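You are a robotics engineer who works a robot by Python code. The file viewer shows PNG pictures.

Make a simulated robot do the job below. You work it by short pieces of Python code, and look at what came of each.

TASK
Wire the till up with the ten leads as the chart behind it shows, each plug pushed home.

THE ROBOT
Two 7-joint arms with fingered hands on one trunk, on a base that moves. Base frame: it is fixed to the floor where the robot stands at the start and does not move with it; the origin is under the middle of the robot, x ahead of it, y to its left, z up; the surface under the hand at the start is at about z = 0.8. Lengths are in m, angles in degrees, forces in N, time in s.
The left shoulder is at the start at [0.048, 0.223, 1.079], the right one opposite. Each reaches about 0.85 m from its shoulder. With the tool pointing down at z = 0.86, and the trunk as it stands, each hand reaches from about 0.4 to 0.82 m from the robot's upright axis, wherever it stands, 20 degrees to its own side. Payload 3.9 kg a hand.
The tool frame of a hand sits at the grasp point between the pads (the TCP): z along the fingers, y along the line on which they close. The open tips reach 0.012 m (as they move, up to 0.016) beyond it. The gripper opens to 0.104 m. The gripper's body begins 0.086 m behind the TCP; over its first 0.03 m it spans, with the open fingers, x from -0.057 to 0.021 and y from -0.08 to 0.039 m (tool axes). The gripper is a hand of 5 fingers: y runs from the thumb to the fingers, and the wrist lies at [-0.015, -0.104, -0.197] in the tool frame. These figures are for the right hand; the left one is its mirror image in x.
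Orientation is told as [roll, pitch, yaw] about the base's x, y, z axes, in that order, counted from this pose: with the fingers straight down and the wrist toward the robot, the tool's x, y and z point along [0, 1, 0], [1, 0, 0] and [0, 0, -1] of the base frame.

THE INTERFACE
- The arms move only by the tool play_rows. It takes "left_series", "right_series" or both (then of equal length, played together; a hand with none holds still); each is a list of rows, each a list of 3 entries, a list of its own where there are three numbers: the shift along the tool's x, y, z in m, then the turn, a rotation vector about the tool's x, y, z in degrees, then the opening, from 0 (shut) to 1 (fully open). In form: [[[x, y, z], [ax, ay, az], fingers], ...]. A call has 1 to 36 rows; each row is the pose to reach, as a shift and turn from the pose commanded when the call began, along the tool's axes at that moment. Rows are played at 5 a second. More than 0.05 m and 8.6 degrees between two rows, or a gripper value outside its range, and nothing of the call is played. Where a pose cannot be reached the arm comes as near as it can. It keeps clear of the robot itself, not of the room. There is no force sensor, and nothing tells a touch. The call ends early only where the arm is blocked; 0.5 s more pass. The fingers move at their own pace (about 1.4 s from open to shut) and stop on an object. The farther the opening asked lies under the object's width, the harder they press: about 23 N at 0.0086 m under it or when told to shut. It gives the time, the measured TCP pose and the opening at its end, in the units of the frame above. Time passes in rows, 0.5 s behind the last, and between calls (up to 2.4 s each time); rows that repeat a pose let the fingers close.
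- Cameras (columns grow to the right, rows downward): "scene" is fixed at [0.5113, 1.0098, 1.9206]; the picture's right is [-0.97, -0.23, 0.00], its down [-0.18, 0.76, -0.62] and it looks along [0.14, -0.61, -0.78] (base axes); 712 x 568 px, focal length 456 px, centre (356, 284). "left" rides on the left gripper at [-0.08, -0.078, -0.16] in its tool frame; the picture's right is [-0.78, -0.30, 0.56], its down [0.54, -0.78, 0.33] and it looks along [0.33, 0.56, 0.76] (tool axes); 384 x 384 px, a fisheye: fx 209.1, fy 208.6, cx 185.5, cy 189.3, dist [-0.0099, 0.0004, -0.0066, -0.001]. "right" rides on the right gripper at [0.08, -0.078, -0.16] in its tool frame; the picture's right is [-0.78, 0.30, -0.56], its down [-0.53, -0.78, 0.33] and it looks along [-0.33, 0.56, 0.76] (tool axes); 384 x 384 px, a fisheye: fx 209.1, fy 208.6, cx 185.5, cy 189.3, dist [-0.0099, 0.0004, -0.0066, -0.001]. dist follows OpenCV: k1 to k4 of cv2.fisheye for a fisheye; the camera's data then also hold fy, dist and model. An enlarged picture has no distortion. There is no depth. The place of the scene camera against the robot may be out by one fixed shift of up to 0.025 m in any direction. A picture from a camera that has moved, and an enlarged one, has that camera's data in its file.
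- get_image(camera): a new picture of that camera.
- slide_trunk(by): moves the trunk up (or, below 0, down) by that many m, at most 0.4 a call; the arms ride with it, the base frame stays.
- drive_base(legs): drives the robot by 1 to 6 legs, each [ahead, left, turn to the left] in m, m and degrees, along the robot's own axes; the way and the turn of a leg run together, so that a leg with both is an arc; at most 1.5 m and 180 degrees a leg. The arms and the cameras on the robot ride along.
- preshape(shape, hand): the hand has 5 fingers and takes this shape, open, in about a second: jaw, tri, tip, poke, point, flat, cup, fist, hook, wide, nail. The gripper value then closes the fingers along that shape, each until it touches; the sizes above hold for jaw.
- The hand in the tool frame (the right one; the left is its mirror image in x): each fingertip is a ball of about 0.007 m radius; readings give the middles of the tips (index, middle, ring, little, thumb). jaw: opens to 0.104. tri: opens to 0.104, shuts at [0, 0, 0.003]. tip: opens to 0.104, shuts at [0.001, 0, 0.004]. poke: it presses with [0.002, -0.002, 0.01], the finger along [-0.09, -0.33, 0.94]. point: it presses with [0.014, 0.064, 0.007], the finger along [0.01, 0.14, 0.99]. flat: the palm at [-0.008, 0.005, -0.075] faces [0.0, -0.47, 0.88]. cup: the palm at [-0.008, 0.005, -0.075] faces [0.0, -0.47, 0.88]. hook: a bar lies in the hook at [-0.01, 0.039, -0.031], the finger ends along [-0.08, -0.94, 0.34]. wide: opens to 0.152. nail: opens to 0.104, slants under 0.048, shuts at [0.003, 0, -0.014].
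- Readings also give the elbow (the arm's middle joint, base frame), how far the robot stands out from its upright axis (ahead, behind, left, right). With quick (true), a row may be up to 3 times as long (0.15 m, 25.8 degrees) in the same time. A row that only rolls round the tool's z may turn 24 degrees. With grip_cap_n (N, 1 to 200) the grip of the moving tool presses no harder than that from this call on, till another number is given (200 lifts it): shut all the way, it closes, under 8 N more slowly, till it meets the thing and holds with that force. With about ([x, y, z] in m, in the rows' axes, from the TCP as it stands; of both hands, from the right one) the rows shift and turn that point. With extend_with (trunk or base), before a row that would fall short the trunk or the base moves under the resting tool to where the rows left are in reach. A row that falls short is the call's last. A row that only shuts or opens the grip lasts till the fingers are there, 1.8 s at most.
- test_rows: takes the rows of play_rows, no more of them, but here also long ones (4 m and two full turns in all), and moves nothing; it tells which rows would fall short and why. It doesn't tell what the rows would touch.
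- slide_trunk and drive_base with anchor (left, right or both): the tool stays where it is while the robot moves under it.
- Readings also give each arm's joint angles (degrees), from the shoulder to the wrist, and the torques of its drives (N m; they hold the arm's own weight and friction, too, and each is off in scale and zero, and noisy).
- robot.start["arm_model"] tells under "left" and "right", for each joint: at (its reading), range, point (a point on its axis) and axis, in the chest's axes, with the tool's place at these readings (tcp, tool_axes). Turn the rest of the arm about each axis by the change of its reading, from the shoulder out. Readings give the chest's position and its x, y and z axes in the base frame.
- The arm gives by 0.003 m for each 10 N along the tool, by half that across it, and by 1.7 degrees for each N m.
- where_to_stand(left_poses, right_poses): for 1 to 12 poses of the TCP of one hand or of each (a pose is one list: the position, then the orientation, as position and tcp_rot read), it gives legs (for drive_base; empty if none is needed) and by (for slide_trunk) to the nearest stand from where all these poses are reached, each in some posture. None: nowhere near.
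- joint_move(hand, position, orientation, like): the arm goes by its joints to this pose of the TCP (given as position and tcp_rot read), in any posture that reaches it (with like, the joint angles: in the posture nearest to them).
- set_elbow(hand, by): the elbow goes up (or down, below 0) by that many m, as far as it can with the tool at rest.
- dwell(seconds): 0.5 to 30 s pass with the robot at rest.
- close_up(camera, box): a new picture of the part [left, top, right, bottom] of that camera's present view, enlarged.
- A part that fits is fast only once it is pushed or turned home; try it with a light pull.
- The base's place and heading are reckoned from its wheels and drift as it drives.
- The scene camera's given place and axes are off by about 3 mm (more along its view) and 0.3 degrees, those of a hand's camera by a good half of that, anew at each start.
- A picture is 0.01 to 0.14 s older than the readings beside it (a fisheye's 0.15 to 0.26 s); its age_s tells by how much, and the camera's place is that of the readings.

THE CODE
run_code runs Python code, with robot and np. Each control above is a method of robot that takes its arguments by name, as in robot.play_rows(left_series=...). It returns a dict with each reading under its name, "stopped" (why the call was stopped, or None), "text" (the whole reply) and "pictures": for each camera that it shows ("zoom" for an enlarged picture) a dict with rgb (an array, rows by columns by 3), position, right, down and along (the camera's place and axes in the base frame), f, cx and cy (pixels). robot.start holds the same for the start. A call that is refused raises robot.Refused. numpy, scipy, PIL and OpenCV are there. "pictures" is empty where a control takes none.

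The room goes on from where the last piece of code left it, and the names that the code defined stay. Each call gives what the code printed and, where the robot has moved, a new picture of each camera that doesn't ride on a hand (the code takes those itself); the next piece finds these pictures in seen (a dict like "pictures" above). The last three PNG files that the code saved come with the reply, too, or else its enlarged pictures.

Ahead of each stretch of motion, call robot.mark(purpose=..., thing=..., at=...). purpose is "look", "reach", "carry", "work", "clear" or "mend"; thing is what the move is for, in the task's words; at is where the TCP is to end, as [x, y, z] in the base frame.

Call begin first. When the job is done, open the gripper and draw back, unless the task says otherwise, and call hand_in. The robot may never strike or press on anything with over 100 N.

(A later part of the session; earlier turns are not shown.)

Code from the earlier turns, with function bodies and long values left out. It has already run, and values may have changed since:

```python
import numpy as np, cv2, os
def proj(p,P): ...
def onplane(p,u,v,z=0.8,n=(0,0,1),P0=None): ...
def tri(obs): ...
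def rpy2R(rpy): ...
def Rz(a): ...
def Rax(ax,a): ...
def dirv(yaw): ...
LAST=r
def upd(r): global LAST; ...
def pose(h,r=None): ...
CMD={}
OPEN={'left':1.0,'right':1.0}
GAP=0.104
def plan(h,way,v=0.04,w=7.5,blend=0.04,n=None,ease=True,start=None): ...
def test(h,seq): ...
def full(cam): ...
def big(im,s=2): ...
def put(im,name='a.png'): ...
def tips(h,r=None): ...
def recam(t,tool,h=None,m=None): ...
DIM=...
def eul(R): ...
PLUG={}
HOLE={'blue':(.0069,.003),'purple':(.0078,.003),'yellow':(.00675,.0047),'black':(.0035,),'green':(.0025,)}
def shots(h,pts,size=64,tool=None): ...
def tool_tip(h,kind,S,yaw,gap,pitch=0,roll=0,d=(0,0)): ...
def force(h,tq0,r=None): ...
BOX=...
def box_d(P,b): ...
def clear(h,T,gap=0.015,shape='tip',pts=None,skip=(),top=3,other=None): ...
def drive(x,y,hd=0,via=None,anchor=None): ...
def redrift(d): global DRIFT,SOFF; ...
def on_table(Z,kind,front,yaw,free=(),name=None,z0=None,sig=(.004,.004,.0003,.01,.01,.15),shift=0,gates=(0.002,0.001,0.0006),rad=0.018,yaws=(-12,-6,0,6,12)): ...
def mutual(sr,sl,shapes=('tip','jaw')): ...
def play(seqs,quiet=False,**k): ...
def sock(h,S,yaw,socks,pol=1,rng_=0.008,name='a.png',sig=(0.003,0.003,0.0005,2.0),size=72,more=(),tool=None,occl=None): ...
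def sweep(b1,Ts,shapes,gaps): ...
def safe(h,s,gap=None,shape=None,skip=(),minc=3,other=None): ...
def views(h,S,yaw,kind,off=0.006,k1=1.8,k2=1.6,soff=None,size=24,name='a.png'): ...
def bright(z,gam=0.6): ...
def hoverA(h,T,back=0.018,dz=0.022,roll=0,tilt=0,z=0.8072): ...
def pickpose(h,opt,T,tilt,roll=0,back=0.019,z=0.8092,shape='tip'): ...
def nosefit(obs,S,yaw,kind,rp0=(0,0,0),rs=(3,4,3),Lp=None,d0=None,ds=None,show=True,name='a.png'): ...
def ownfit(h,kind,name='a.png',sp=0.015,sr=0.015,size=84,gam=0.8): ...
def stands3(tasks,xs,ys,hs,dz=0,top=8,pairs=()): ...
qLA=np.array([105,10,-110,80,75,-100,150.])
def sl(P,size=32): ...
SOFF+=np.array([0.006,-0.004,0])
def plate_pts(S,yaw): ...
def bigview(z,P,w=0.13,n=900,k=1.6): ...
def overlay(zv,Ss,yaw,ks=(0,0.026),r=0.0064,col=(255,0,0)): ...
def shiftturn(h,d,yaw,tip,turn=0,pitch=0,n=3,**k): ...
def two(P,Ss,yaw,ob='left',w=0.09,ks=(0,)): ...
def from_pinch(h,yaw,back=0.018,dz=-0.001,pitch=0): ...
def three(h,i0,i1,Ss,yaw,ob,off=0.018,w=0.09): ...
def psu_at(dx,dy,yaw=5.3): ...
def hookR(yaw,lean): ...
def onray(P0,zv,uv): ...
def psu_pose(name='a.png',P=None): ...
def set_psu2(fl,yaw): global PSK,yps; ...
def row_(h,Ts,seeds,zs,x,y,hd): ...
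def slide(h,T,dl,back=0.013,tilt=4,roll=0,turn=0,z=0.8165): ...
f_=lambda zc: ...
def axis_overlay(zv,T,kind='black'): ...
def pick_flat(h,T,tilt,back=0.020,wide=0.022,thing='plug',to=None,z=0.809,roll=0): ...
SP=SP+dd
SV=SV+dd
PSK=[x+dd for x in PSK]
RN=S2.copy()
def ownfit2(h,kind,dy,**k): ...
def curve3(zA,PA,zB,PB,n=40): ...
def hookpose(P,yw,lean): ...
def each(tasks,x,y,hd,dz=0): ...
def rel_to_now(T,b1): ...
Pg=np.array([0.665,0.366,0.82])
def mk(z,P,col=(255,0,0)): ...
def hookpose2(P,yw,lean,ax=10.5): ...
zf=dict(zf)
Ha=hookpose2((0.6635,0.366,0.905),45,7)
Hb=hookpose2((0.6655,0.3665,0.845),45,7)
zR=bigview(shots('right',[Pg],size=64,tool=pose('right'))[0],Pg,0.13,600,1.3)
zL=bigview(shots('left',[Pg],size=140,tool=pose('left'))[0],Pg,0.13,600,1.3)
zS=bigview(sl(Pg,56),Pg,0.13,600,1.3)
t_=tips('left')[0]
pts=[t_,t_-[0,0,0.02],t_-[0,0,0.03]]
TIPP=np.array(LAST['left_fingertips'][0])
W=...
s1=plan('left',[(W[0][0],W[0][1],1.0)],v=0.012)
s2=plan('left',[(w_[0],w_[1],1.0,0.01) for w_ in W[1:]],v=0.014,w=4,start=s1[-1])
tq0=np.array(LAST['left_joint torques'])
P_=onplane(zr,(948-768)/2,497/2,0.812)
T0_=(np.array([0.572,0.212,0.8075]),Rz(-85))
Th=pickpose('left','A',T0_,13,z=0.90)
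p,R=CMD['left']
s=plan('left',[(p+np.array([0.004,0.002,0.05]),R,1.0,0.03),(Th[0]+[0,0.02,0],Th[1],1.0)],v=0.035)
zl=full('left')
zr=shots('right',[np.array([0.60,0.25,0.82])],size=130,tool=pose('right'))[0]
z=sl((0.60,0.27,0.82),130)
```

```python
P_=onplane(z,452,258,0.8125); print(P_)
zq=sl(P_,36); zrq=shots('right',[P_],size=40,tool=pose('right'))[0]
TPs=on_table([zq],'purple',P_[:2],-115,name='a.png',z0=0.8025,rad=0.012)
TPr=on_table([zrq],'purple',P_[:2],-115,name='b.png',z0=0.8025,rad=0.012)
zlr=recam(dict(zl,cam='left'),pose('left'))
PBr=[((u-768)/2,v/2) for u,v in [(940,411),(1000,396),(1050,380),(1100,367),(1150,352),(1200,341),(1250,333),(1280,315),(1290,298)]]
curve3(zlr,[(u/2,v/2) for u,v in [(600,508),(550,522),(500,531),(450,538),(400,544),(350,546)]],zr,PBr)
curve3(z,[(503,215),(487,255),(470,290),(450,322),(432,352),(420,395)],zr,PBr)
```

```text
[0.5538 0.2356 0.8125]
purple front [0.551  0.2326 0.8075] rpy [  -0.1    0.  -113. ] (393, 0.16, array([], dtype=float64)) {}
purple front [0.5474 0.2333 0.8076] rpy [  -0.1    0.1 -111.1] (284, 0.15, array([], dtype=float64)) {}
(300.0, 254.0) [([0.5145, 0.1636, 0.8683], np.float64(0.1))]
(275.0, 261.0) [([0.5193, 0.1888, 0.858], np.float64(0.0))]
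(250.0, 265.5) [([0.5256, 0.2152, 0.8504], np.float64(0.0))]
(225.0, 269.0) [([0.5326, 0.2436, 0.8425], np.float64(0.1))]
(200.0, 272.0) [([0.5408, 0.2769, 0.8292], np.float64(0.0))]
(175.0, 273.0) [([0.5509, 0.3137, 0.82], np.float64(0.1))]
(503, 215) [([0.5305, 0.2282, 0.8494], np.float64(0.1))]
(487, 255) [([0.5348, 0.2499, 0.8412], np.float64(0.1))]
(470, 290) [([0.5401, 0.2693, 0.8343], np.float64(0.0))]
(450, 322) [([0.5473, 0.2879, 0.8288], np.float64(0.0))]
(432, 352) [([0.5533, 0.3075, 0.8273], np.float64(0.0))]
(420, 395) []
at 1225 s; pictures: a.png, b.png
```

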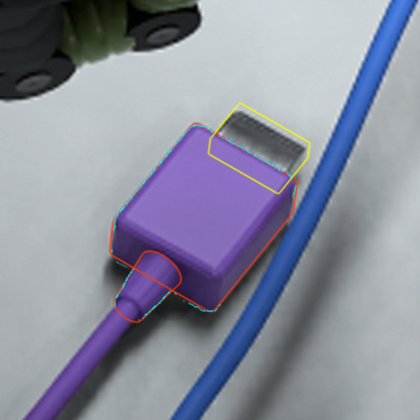

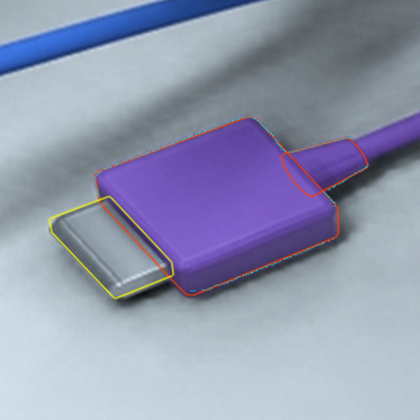

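```python
d_=np.array([-0.0036,0.0007,0]); redrift(d_); SV=SV+d_; SP=SP+d_; PSK=[S_+d_ for S_ in PSK]; RN=RN+d_
TP2=(TPr[0].copy(),Rz(-112))
side_=dirv(-112+90)
Tg=pickpose('left','A',TP2,13,back=0.0195,z=0.8255); w_=0.031/GAP
way=[(Tg[0]+side_*0.026+[0,0,0.04],Tg[1],w_,0.02),(Tg[0]+side_*0.024+[0,0,0.001],Tg[1],w_,0.006),(Tg[0],Tg[1],w_)]
s=plan('left',way,v=0.025)
if safe('left',s,shape='tip'):
    robot.mark(purpose='reach',thing='purple screen plug',at=[float(v) for v in Tg[0]-[0,0,0.0165]])
    play({'left':s},quiet=True)
    print(LAST['left_finger_gap'],tips('left')[[0,4]],pose('left')[0]-CMD['left'][0])
    zo=shots('left',[TP2[0]+dirv(68)*0.01],size=84,tool=pose('left'))[0]
    TPo=on_table([zo],'purple',TP2[0][:2],-112,name='a.png',z0=0.8025,rad=0.005)
    zr=shots('right',[TP2[0]+dirv(68)*0.02],size=64,tool=pose('right'))[0]; put(big(zr['rgb']),'h.png')
```

```text
drift now [-0.0153  0.003   0.    ]
left 9 rows; clear (18.1, 'table', 'index', 8) q [ 107.   39. -110.  119.   60.  -43.   68.] OK
0.0285 [[0.5759 0.2436 0.8226]
 [0.5344 0.2617 0.8251]] [ 0.0013  0.0005 -0.0007]
purple front [0.5494 0.2329 0.8076] rpy [  -0.     0.2 -112.2] (349, 0.21, array([], dtype=float64)) {}
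at 1228 s; pictures: scene, a.png, h.png
```

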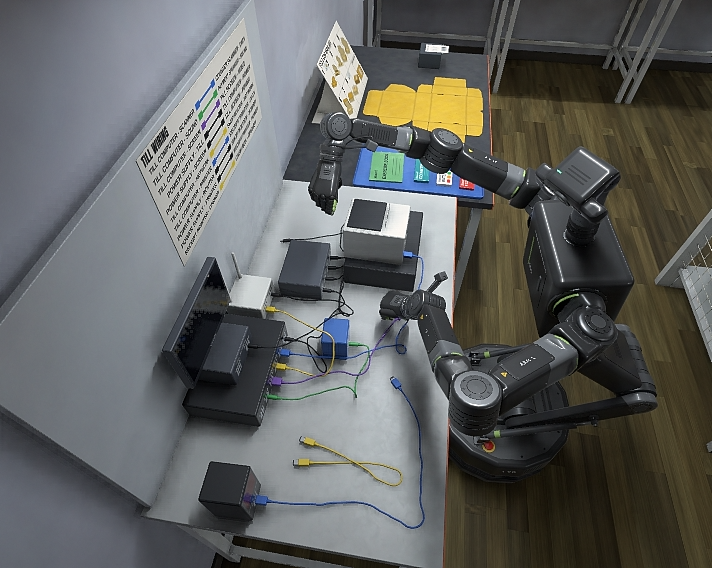

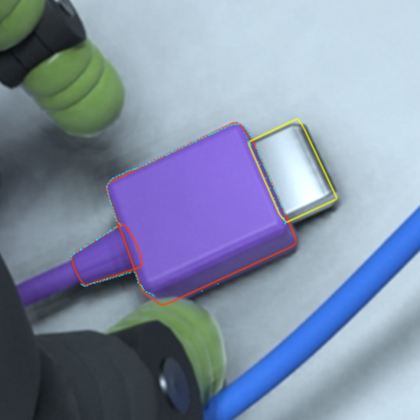

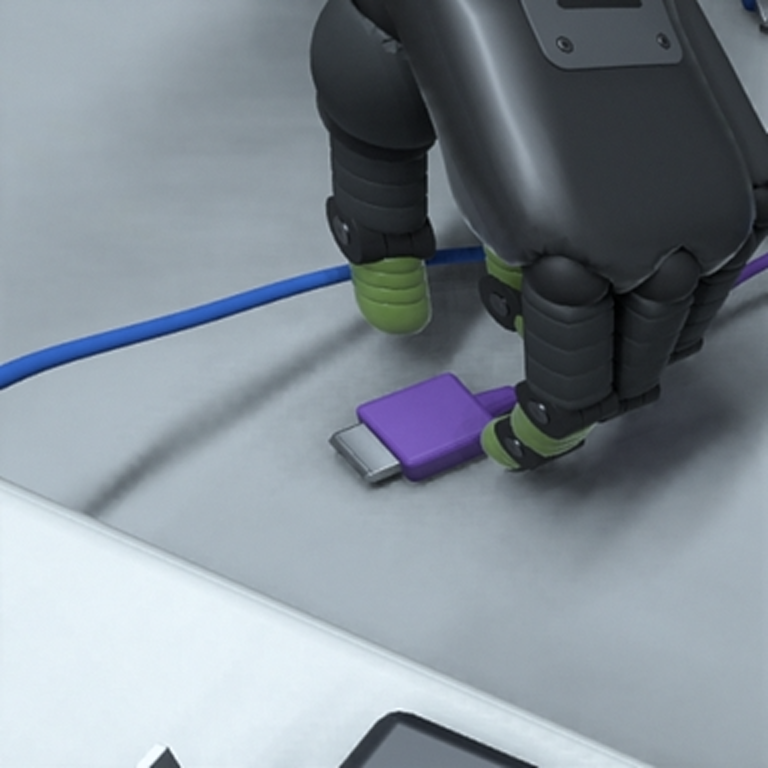

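```python
pick_flat('left',TPo,13,back=0.0185,wide=0.031,thing='purple screen lead to the screen VIDEO socket',to=SV-dirv(5)*0.03)
T=ownfit('left','purple')
print(PLUG['left'][0],eul(PLUG['left'][1]))
```

```text
down: force [-0.7  0.1 -1.1] tips z [0.8093 0.8094] lag [-0.8  0.   0.1]
gap 0.0134 [-0.0023, 0.0127, 0.0044] [0.0032, -0.0173, 0.0031]
purple front [0.5445 0.2361 0.8292] rpy [  -0.1    0.1 -121.9] (329, 0.21) pinch in plug frame [-17.6  -0.3   1.3]
[-0.0163 -0.0049  0.0089] [ 177.6  -13.  -170. ]
at 1231 s; pictures: scene, a.png
```

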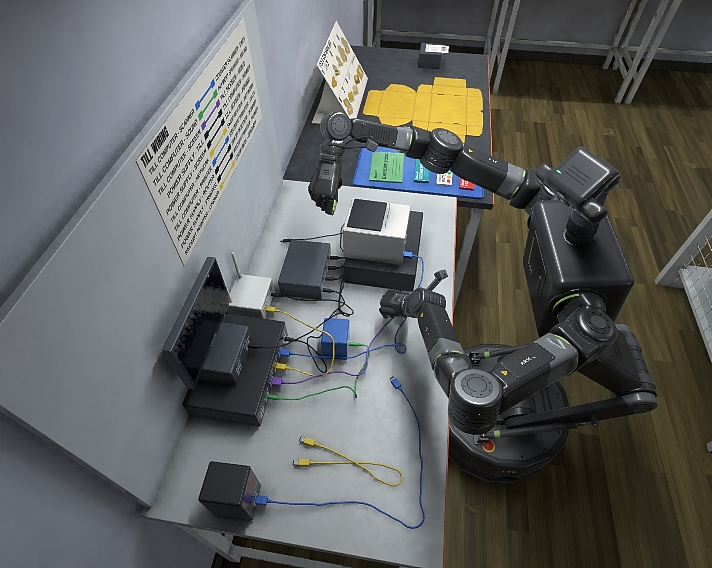

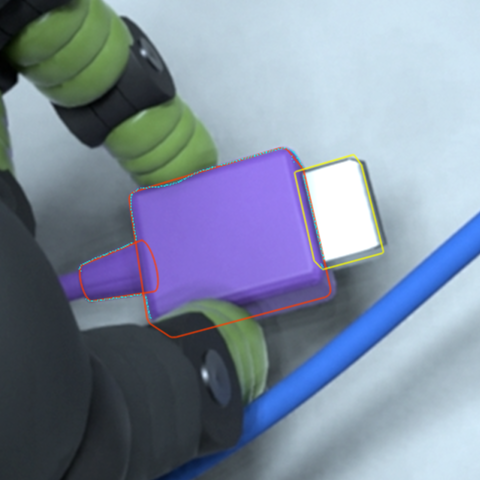

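```python
zq=sl((0.97,0.05,0.81),50); put(bright(zq['rgb']) if False else zq['rgb'],'s.png')
zrq=shots('right',[np.array([0.97,0.05,0.81])],size=50,tool=pose('right'))[0]; put(big(zrq['rgb']),'r.png')
zw=sl((0.85,0.03,0.81),120); put(zw['rgb'],'w.png')
```

```text
at 1231 s; pictures: s.png, r.png, w.png
```

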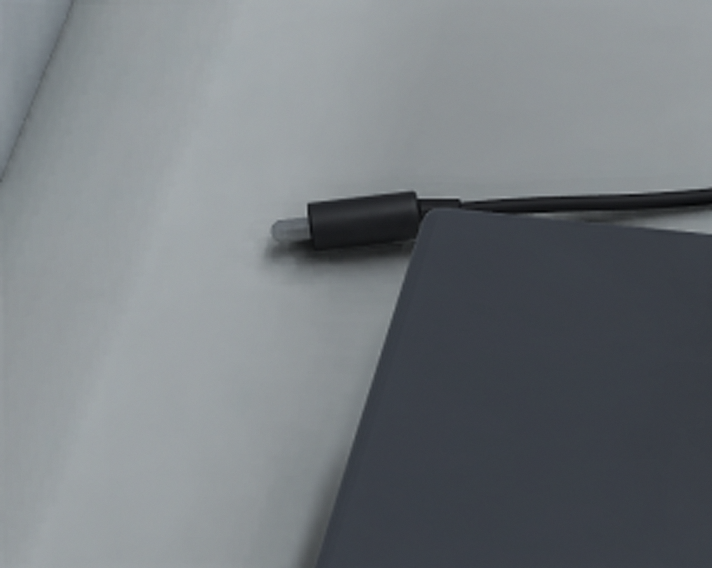

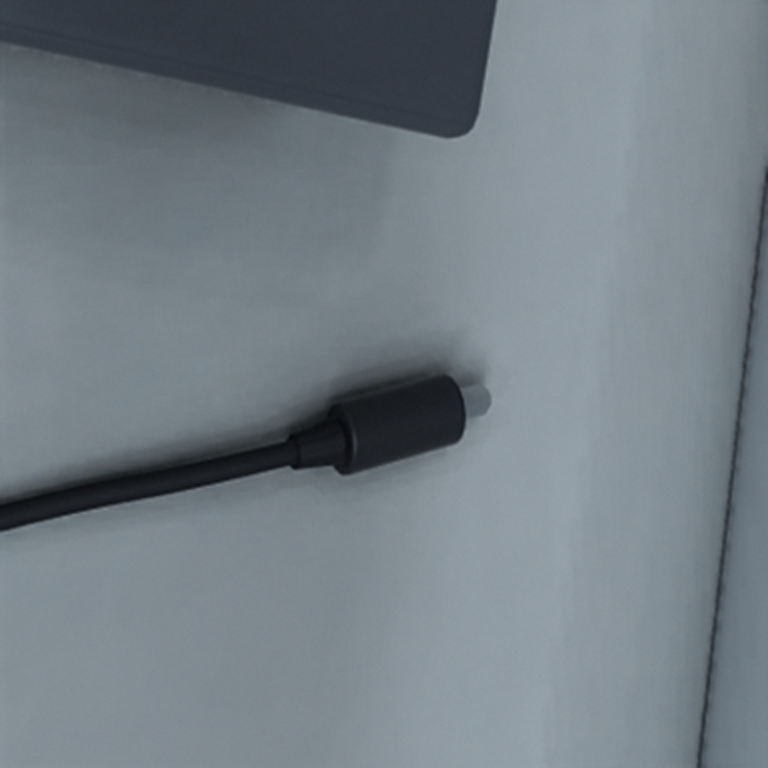

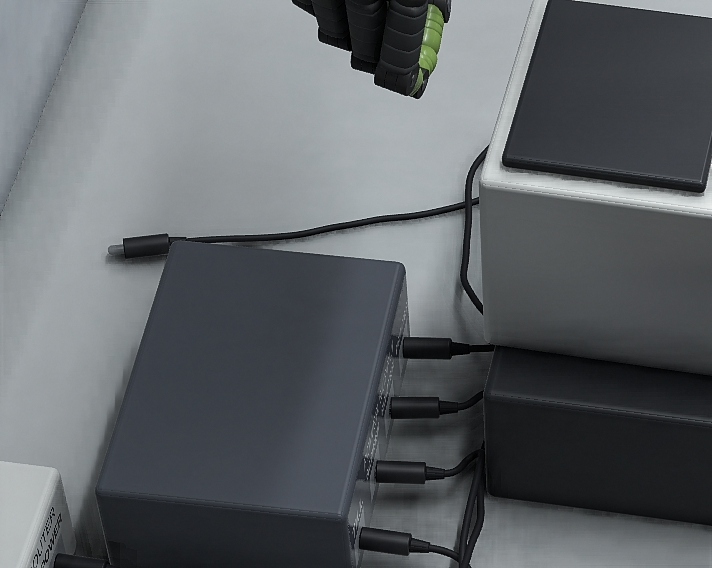

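```python
P_=onplane(zq,311,226,0.8089); print(P_)
TD1=on_table([zq,zrq],'black',P_[:2],20,name='a.png',z0=0.8025,rad=0.008)
for roll in (0,6,11):
  for tilt in (1,5):
    T_=hoverA('right',TD1,back=0.019,dz=0,roll=roll,tilt=tilt); print(roll,tilt,clear('right',T_,0.02,'nail',top=4))
```

```text
[0.987  0.0339 0.8089]
black front [0.9867 0.0357 0.8093] rpy [-0.  -0.  23.2] (316, 0.15, array([0., 0.])) {}
0 1 [(-5.9, 'psu', 'thumb'), (-0.8, 'table', 'index'), (31.8, 'wall', 'cam'), (99.1, 'ant2', 'cam')]
0 5 [(-7.3, 'psu', 'thumb'), (-0.8, 'table', 'index'), (42.5, 'wall', 'cam'), (105.2, 'ant2', 'cam')]
6 1 [(-2.6, 'table', 'index'), (-0.1, 'psu', 'thumb'), (26.3, 'wall', 'cam'), (114.1, 'ant2', 'cam')]
6 5 [(-2.6, 'table', 'index'), (-1.0, 'psu', 'thumb'), (36.8, 'wall', 'cam'), (112.4, 'printer', 'wrist')]
11 1 [(-4.1, 'table', 'index'), (4.2, 'psu', 'thumb'), (21.5, 'wall', 'cam'), (127.5, 'ant2', 'cam')]
11 5 [(-4.1, 'table', 'index'), (3.4, 'psu', 'thumb'), (31.8, 'wall', 'cam'), (118.2, 'printer', 'wrist')]
at 1231 s; pictures: a.png
```

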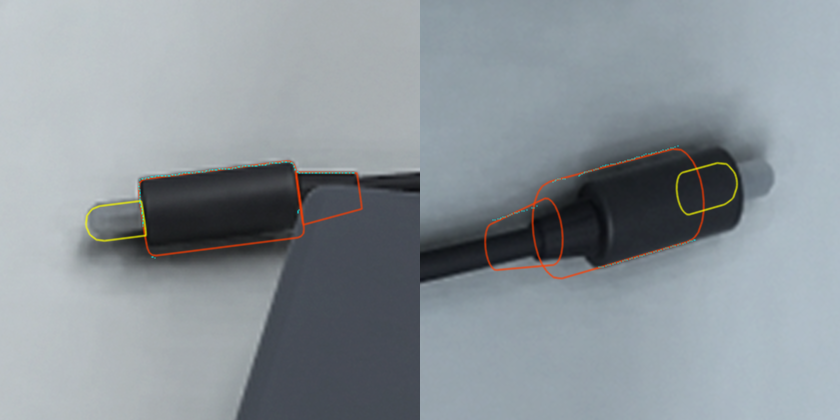

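```python
TD1=(TD1[0]+[0.003,0,0],TD1[1])
TV=tool_tip('left','purple',SV,5,-0.008); print(TV[0],eul(TV[1]),clear('left',TV,0.014,'tip',top=4))
sdR=np.array([110,10,-100,50,90,-80,140.])
print(LAST['right_joint angles'])
Tpk=hoverA('right',TD1,back=0.019,dz=0,roll=11,tilt=3)
tasks=[('left',TV,'tip',qLA),('right',(np.array([0.925,0.17,0.96]),rpy2R([0,0,84])),'nail',np.array(LAST['right_joint angles'])),('right',Tpk,'nail',sdR)]
stands3(tasks,[0.25,0.27,0.29],[0.14,0.18,0.22,0.26],[0,4,8,12],top=10)
print(LAST['robot stands out (ahead, behind, left, right)'] if 'robot stands out (ahead, behind, left, right)' in LAST else [k for k in LAST])
```

```text
[0.89   0.5579 0.898 ] [ 179.9   13.2 -165.3] [(3.3, 'panel', 'cam'), (6.6, 'scrbase', 'thumb'), (17.4, 'comp', 'index'), (32.8, 'pl_scrpow', 'thumb')]
[116.0, 15.7, -87.1, 28.8, 124.5, -90.2, -58.5]
24 [ 0.29  0.14 12.  ] [24. 40. 32.] [136.  63.  26.] q7 [133. -42. 121.]
23 [0.29 0.14 8.  ] [23. 40. 33.] [135.  66.  16.] q7 [136. -45. 117.]
23 [ 0.29  0.18 12.  ] [23. 40. 32.] [135.  48.  22.] q7 [137. -44. 119.]
22 [ 0.27  0.14 12.  ] [24. 40. 33.] [137.  64.  12.] q7 [129. -46. 116.]
22 [0.29 0.18 8.  ] [22. 40. 33.] [133.  53.  14.] q7 [140. -47. 116.]
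21 [ 0.29  0.22 12.  ] [21. 40. 32.] [133.  39.  11.] q7 [141. -47. 116.]
20 [ 0.27  0.18 12.  ] [24. 40. 33.] [136.  52.  10.] q7 [133. -48. 115.]
20 [0.29 0.22 8.  ] [20. 40. 33.] [132.  45.  10.] q7 [144. -49. 114.]
15 [0.29 0.14 4.  ] [22. 35. 33.] [134.  66.   5.] q7 [139. -49. 114.]
15 [0.29 0.18 4.  ] [21. 40. 34.] [132.  55.   5.] q7 [143. -50. 113.]
['stopped', 'text', 't', 'left_position', 'left_tcp_rot', 'left_finger_gap', 'left_shape', 'left_fingertips', 'left_joint angles', 'left_joint torques', 'left_elbow', 'right_position', 'right_tcp_rot', 'right_finger_gap', 'right_shape', 'right_fingertips', 'right_joint angles', 'right_joint torques', 'right_elbow', "left joints allow a turn about the tool's z of", 'trunk travel left (down, up)', 'robot x, y, heading', 'stands out', 'chest position', 'chest axes', 'pictures']
at 1231 s; pictures: none, as the robot has not moved
```

```python
print(LAST['stands out'])
B2=(0.285,0.15,11)
Tv0=tool_tip('left','purple',SV,5,0.06); Tv0=(Tv0[0]+[0,0.0,0.065],Rz(-15)@Tv0[1]); Tl=rel_to_now(Tv0,B2); print(Tl[0],eul(Tl[1]))
p,R=CMD['left']
way=[(p+np.array([0.012,0.015,0.07]),Rz(8)@R,None,0.04),(np.array([0.59,0.40,0.99]),Rz(55)@R,None,0.06),(Tl[0],Tl[1],None)]
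s=plan('left',way,v=0.035)
safe('left',s,gap=0.014,shape='tip'); mutual([(CMD['right'][0],CMD['right'][1],0)]*len(s),s,('nail','tip'))
sweep(B2,{'left':Tl,'right':CMD['right']},{'left':'tip','right':'nail'},{'left':0.014,'right':0})
```

```text
[0.715, 0.417, 0.483, 0.352]
[0.6621 0.5414 0.963 ] [179.9  13.2 179. ]
left 18 rows; clear (36.8, 'table', 'index', 0) q [ 122.   37. -112.   88.   72.  -97.  129.] OK
mutual (223.8, 'other index', 'index')
sweep left (78.5, 'scrbase', 'index')
sweep right (59.2, 'wall', 'palm')
at 1231 s; pictures: scene
```

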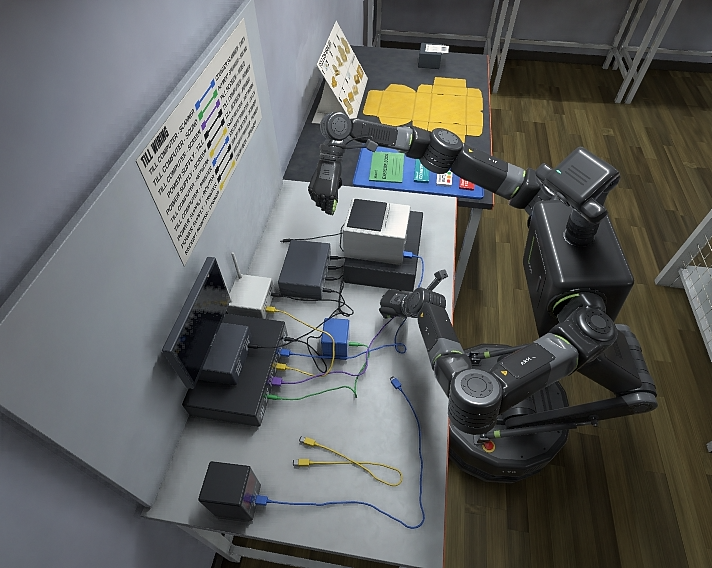

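```python
robot.mark(purpose='carry',thing='purple screen lead to the screen VIDEO socket',at=[float(v) for v in Tv0[0]])
play({'left':s},quiet=True)
z=sl((0.68,0.48,0.86),170); put(z['rgb'],'s.png')
zl=full('left'); zr=shots('right',[np.array([0.66,0.48,0.86])],size=130,tool=pose('right'))[0]; put(np.hstack([big(zl['rgb']),big(zr['rgb'])]),'h.png')
```

```text
at 1235 s; pictures: scene, s.png, h.png
```

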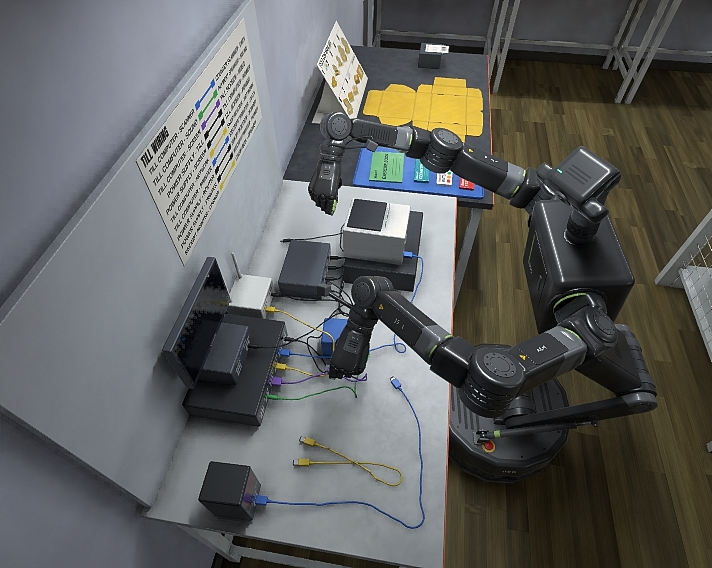

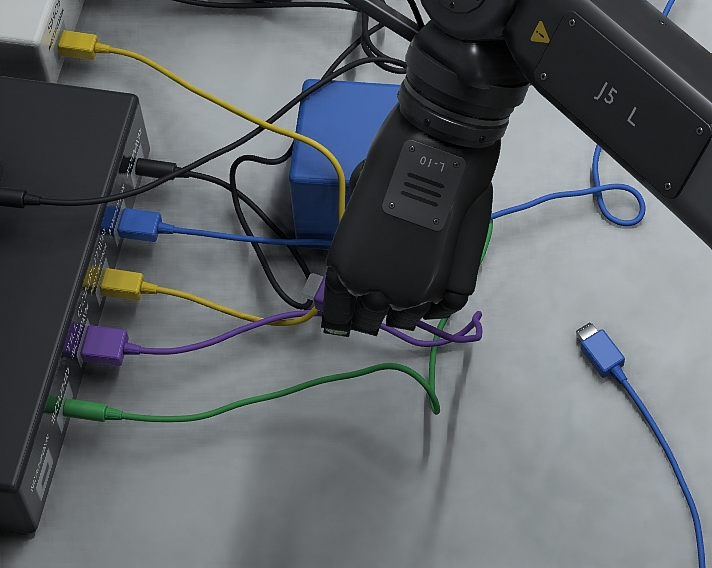

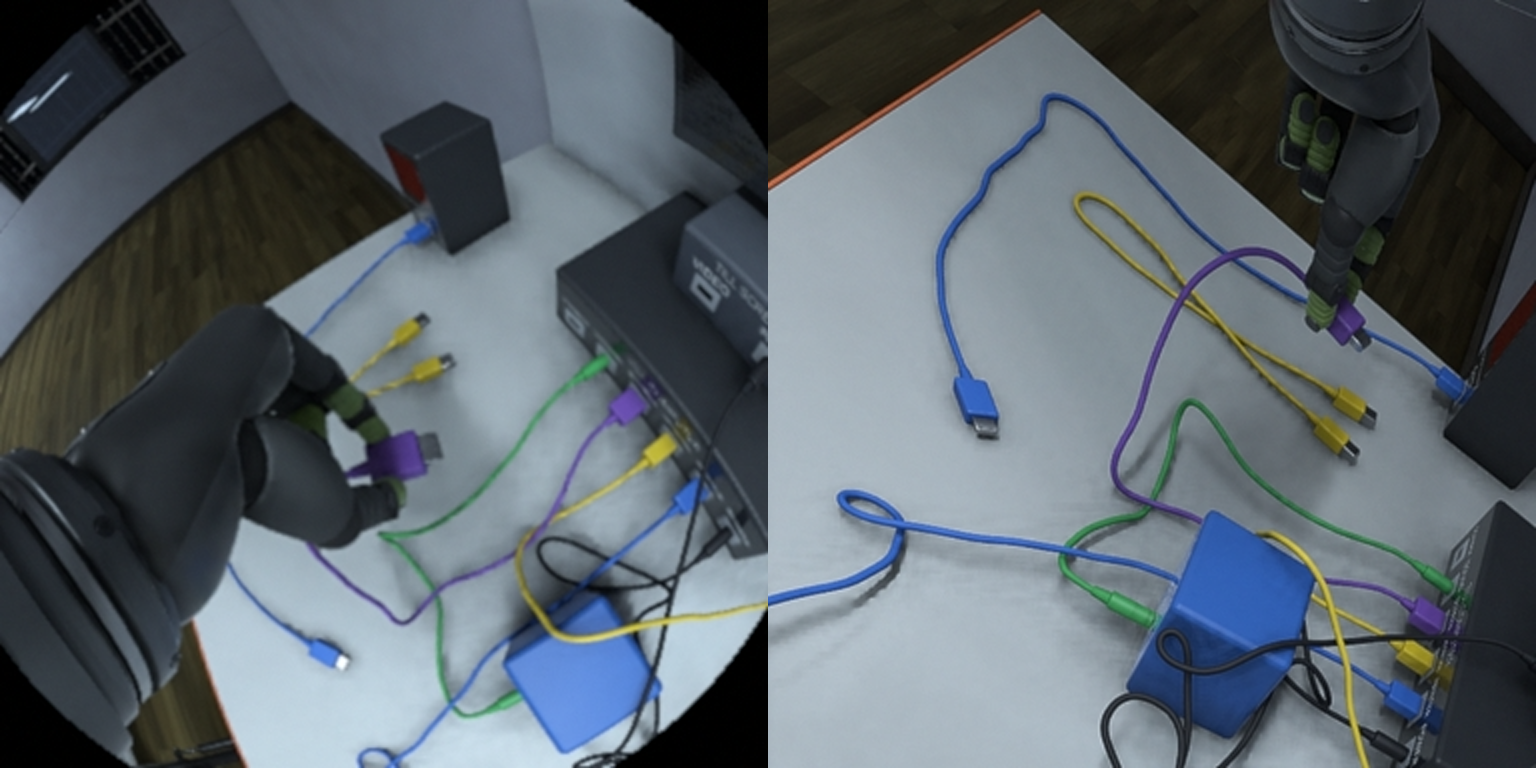

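```python
drive(*B2)
print(LAST['left_position'],LAST['left_tcp_rot'],LAST['right_position'],LAST['right_tcp_rot'])
T=ownfit('left','purple',name='o.png')
zo=shots('left',[SV],size=90,tool=CMD['left'])[0]; put(big(zo['rgb']),'l.png')
z=sl((0.76,0.50,0.86),170); put(z['rgb'],'s.png')
```

```text
base [0.2838, 0.1558, 11.1] None
[0.8245, 0.5535, 0.9621] [-13.3, 0.2, 89.5] [0.9481, 0.1425, 1.065] [0.1, -0.2, 88.6]
purple front [0.8402 0.5483 0.9564] rpy [ -0.3  -0.2 -11.4] (213, 0.17) pinch in plug frame [-17.3   0.1   1.8]
at 1238 s; pictures: scene, o.png, l.png, s.png
```

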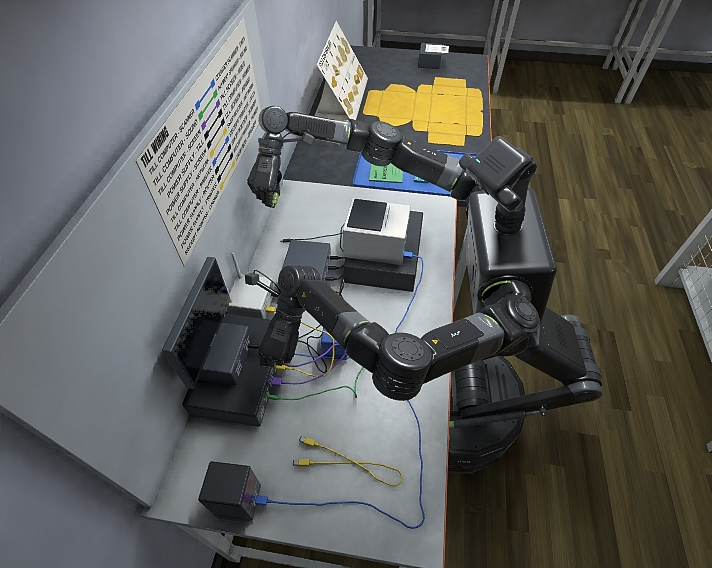

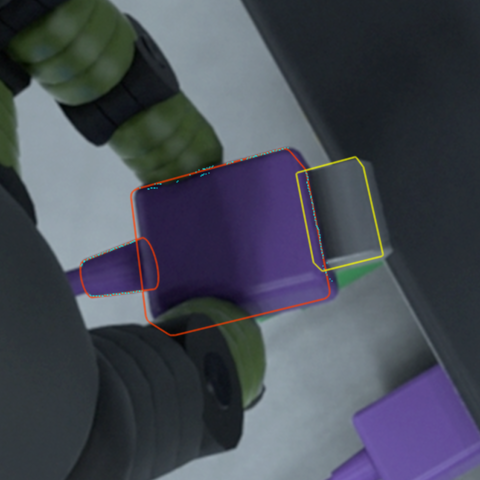

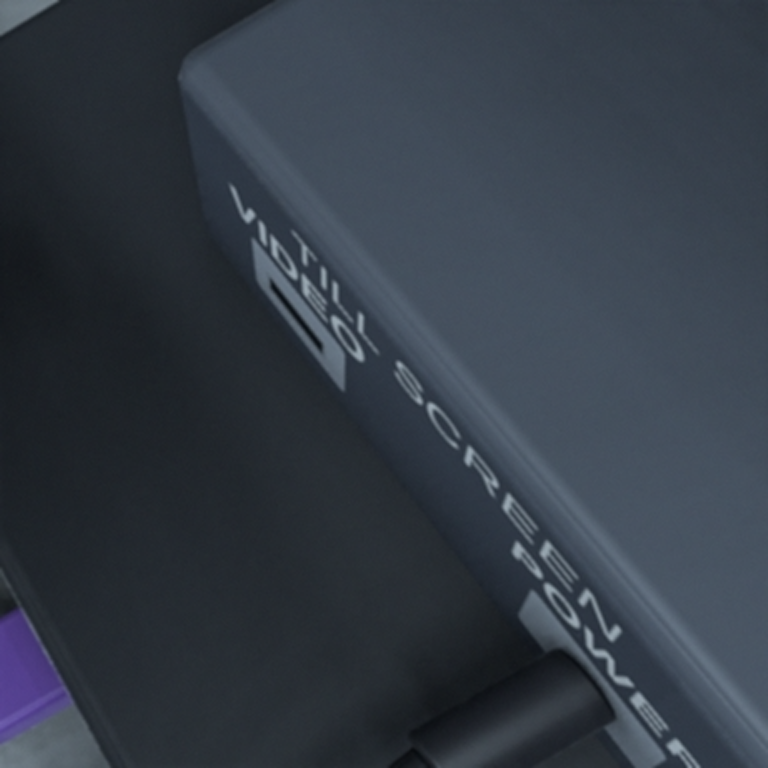

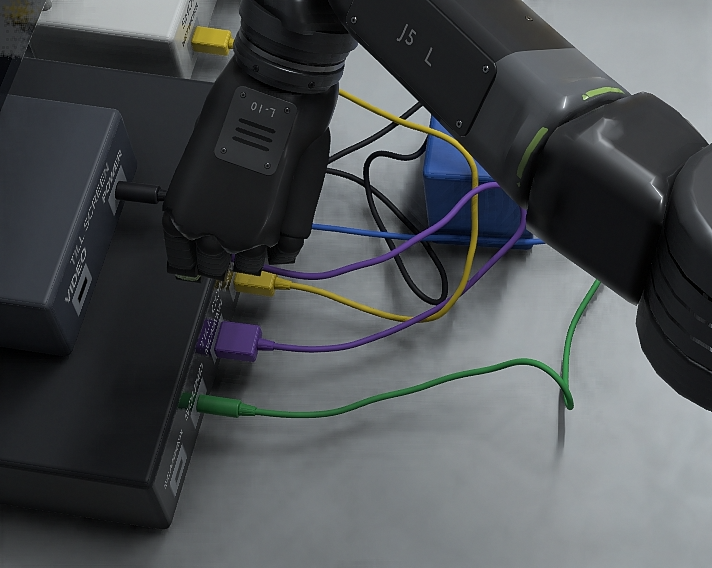

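```python
zr=shots('right',[np.array([0.72,0.46,0.89])],size=90,tool=pose('right'))[0]; put(big(zr['rgb']),'r.png')
z=sl((0.70,0.45,0.88),80); put(z['rgb'],'s.png')
Sf,yf,Z_=sock('left',SV,5,[(0,'purple')],pol=1,rng_=0.012,tool=CMD['left']); print(Sf,yf,SV)
```

```text
face [0.9103 0.5652 0.893 ] yaw 4.6 moved mm [-0. -0.  0.] n 227 rms 0.11
[0.9103 0.5652 0.893 ] 4.637769064654585 [0.9096 0.5577 0.893 ]
at 1238 s; pictures: r.png, s.png, a.png
```

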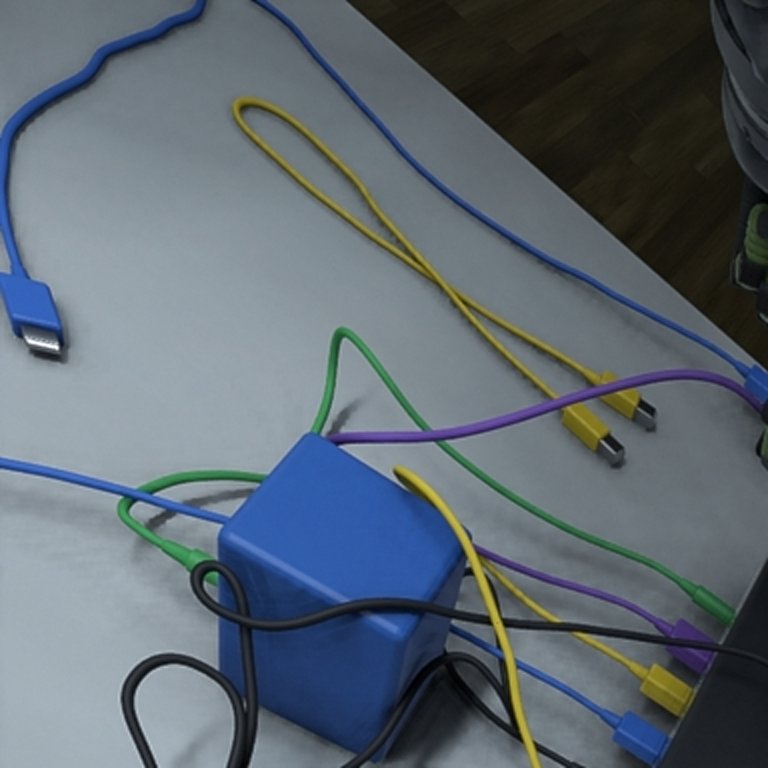

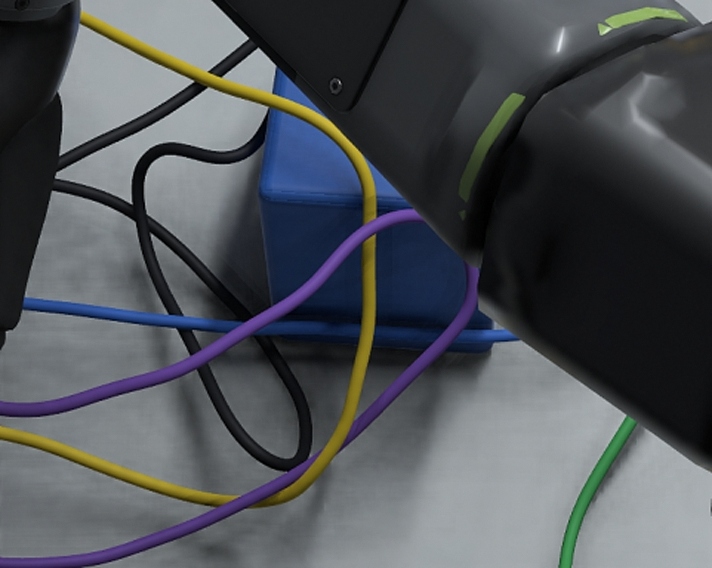

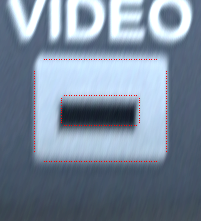

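```python
d_=np.array([0.0007,0.006,0]); redrift(d_); SP=SP+d_; PSK=[S_+d_ for S_ in PSK]; RN=RN+d_; TD1=(TD1[0]+d_,TD1[1])
SV=Sf.copy(); yv=4.8
T1=tool_tip('left','purple',SV,yv,0.011)
s=plan('left',[(T1[0]+Rz(yv)@np.array([-0.012,0,0.012]),T1[1],None,0.015),(T1[0],T1[1],None)],v=0.022)
if safe('left',s,gap=0.014,shape='tip'):
    robot.mark(purpose='carry',thing='purple plug to the screen VIDEO socket',at=[float(x) for x in T1[0]])
    play({'left':s},quiet=True)
    vs=views('left',SV,yv,'purple',k1=2.2,k2=2.2)
    T=ownfit('left','purple',name='o.png')
    print([proj(v,SV) for v in vs],DIM['purple'],HOLE['purple'])
    z=sl((0.93,0.5,1.05),90); put(z['rgb'],'s.png')
```

```text
drift now [-0.0146  0.009   0.    ]
left 6 rows; clear (18.2, 'comp', 'index', 5) q [ 112.   25. -113.   65.   73.  -97.  136.] OK
purple front [0.8912 0.5634 0.8929] rpy [0.  0.1 4.9] (236, 0.21) pinch in plug frame [-17.7   0.4   2.1]
[array([247.9247, 292.9812]), array([346.416 , 336.5131])] {'L': 0.0257, 'w': 0.0104, 'h': 0.005, 'r': 0.0012, 'Lr': 0.01, 'r1': 0.0039, 'r2': 0.0028, 'Ln': 0.009, 'wn': 0.007, 'hn': 0.00225, 'round': False} (0.0078, 0.003)
at 1239 s; pictures: scene, a.png, o.png, s.png
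```

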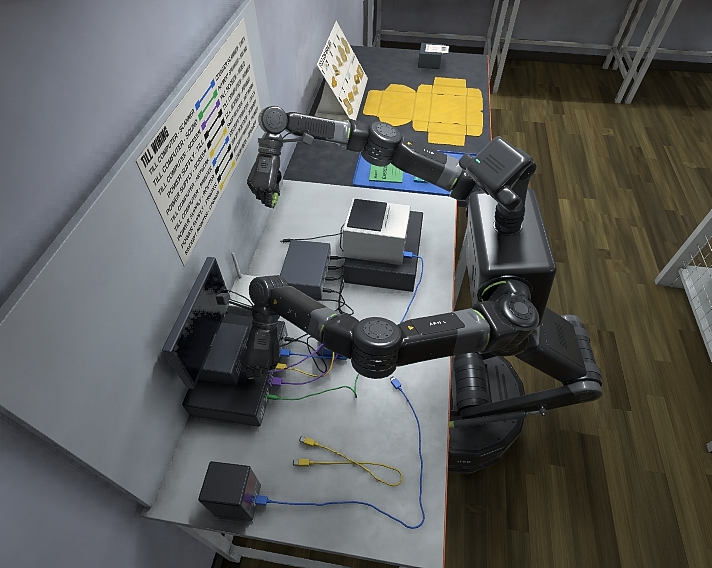

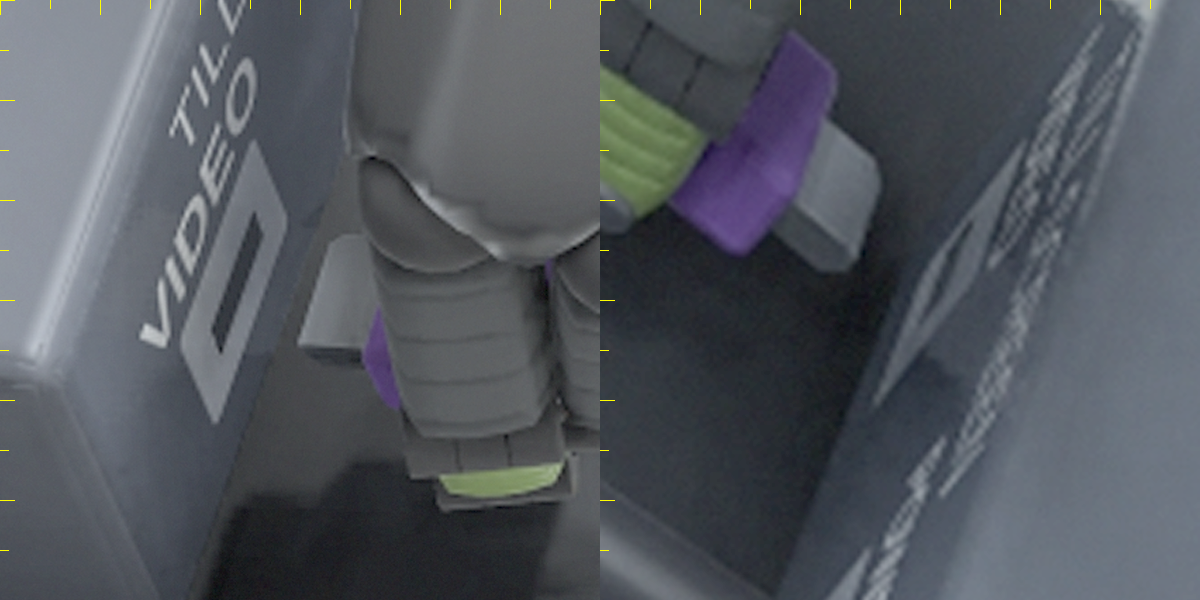

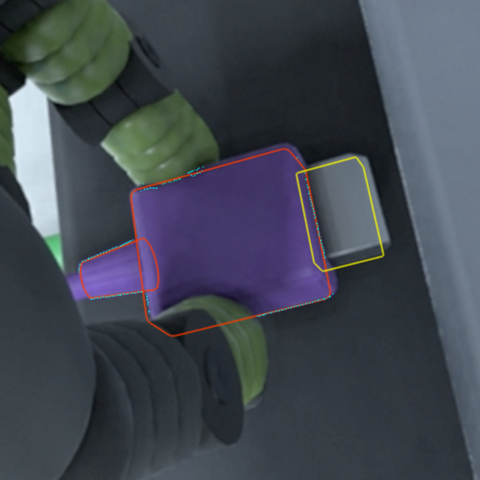

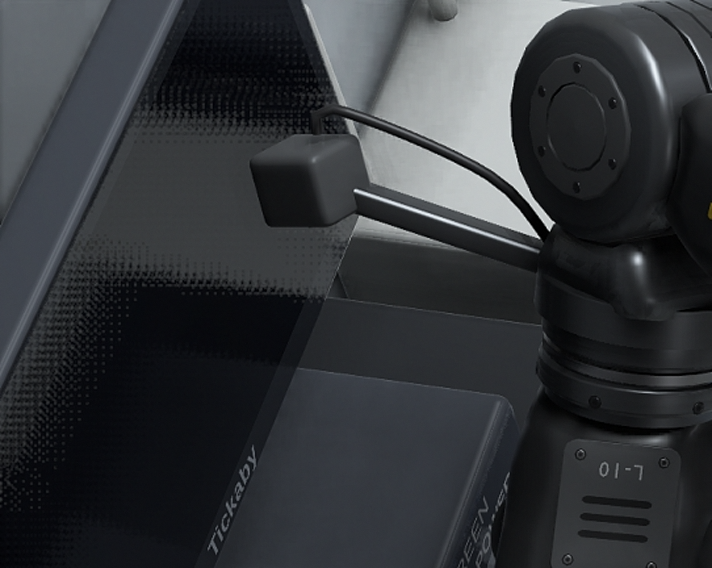

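```python
obs=[(vs[0],(236,283),[((1,-1,1),(340,236)),((1,1,1),(308,344)),((1,1,-1),(316,361)),((0,1,1),(364,348))]),
     (vs[1],(350,272),[((0,1,1),(226,120)),((1,1,1),(272,155)),((1,-1,1),(240,240)),((0,-1,1),(192,200)),((1,-1,-1),(222,268)),((0,-1,-1),(174,229))])]
x=nosefit(obs,SV,yv,'purple',rp0=(0,0,0),rs=(2,3,2),Lp=0.0075)
cp=pose('left')[0]+pose('left')[1]@np.array([-0.08,-0.078,-0.16]); print(cp,clear('left',pose('left'),0.014,'tip'))
zr=shots('right',[cp],size=110,tool=pose('right'))[0]; put(big(zr['rgb']),'r.png')
```

```text
prism front (in,left,up) mm [-11.3  -0.2  -1.5] rpy [ 3.7 -0.7 -0.4] +- [0.1 0.1 0.1 0.9 1.2 0.5] dims [6.6 6.9 2.1] rms px 4.7
[0.9351 0.499  1.0748] [(18.7, 'panel', 'cam'), (20.4, 'comp', 'index'), (23.1, 'scrbase', 'thumb')]
at 1239 s; pictures: a.png, r.png
```

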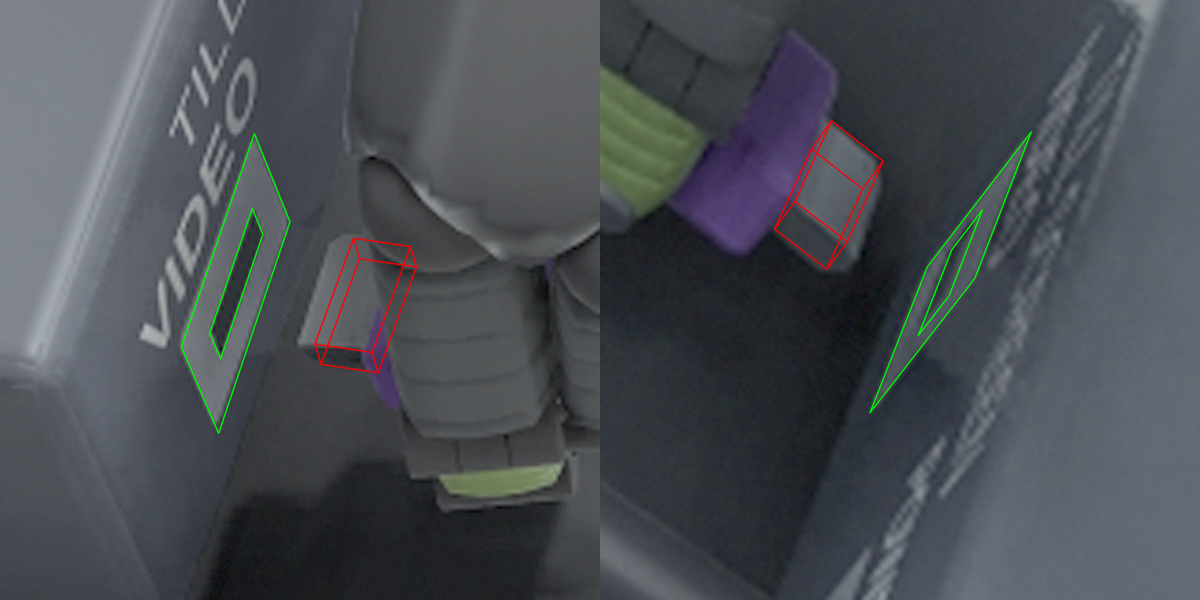

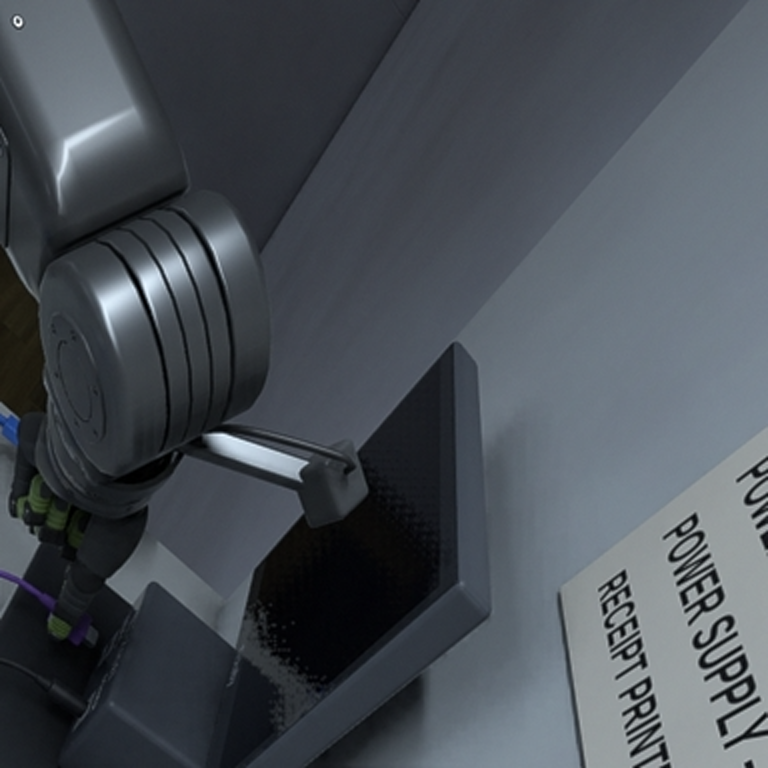

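```python
for a in [(250,155),(268,226)]:
    for b in [(368,490),(347,440),(345,518),(352,455)]:
        X,r_=tri([(z,*a),(zr,b[0]/2,b[1]/2)]); print(a,b,np.round(X,4),round(r_[0]*1000,1),round(float(box_d(X[None],BOX['panel'])[0])*1000,1))
zp=sl((0.98,0.52,1.05),200)
print(BOX['panel'])
ims=[]
for v_,c_ in ((vs[0],(300,290)),(vs[1],(270,220))):
    im=(255*(np.clip(v_['rgb']/255.*1.8,0,1))**0.6).astype(np.uint8)[c_[1]-130:c_[1]+130,c_[0]-130:c_[0]+130]; ims.append(big(im,3))
put(np.hstack(ims),'a.png'); put(zp['rgb'],'s.png')
```

```text
(250, 155) (368, 490) [0.9523 0.4964 1.0991] 1.3 30.6
(250, 155) (347, 440) [0.9384 0.5043 1.1076] 9.4 43.9
(250, 155) (345, 518) [0.9549 0.49   1.0878] 4.5 28.4
(250, 155) (352, 455) [0.9423 0.5019 1.1048] 7.3 40.2
(268, 226) (368, 490) [0.9491 0.5114 1.0913] 5.7 32.8
(268, 226) (347, 440) [0.9347 0.5195 1.1   ] 2.8 46.5
(268, 226) (345, 518) [0.9517 0.5051 1.0794] 2.5 30.6
(268, 226) (352, 455) [0.9388 0.5171 1.0972] 0.6 42.6
((np.float64(0.971441508939972), np.float64(0.6610139602945314)), 4, 0.018, 0.264, 0.93, 1.112)
at 1239 s; pictures: a.png, s.png
```

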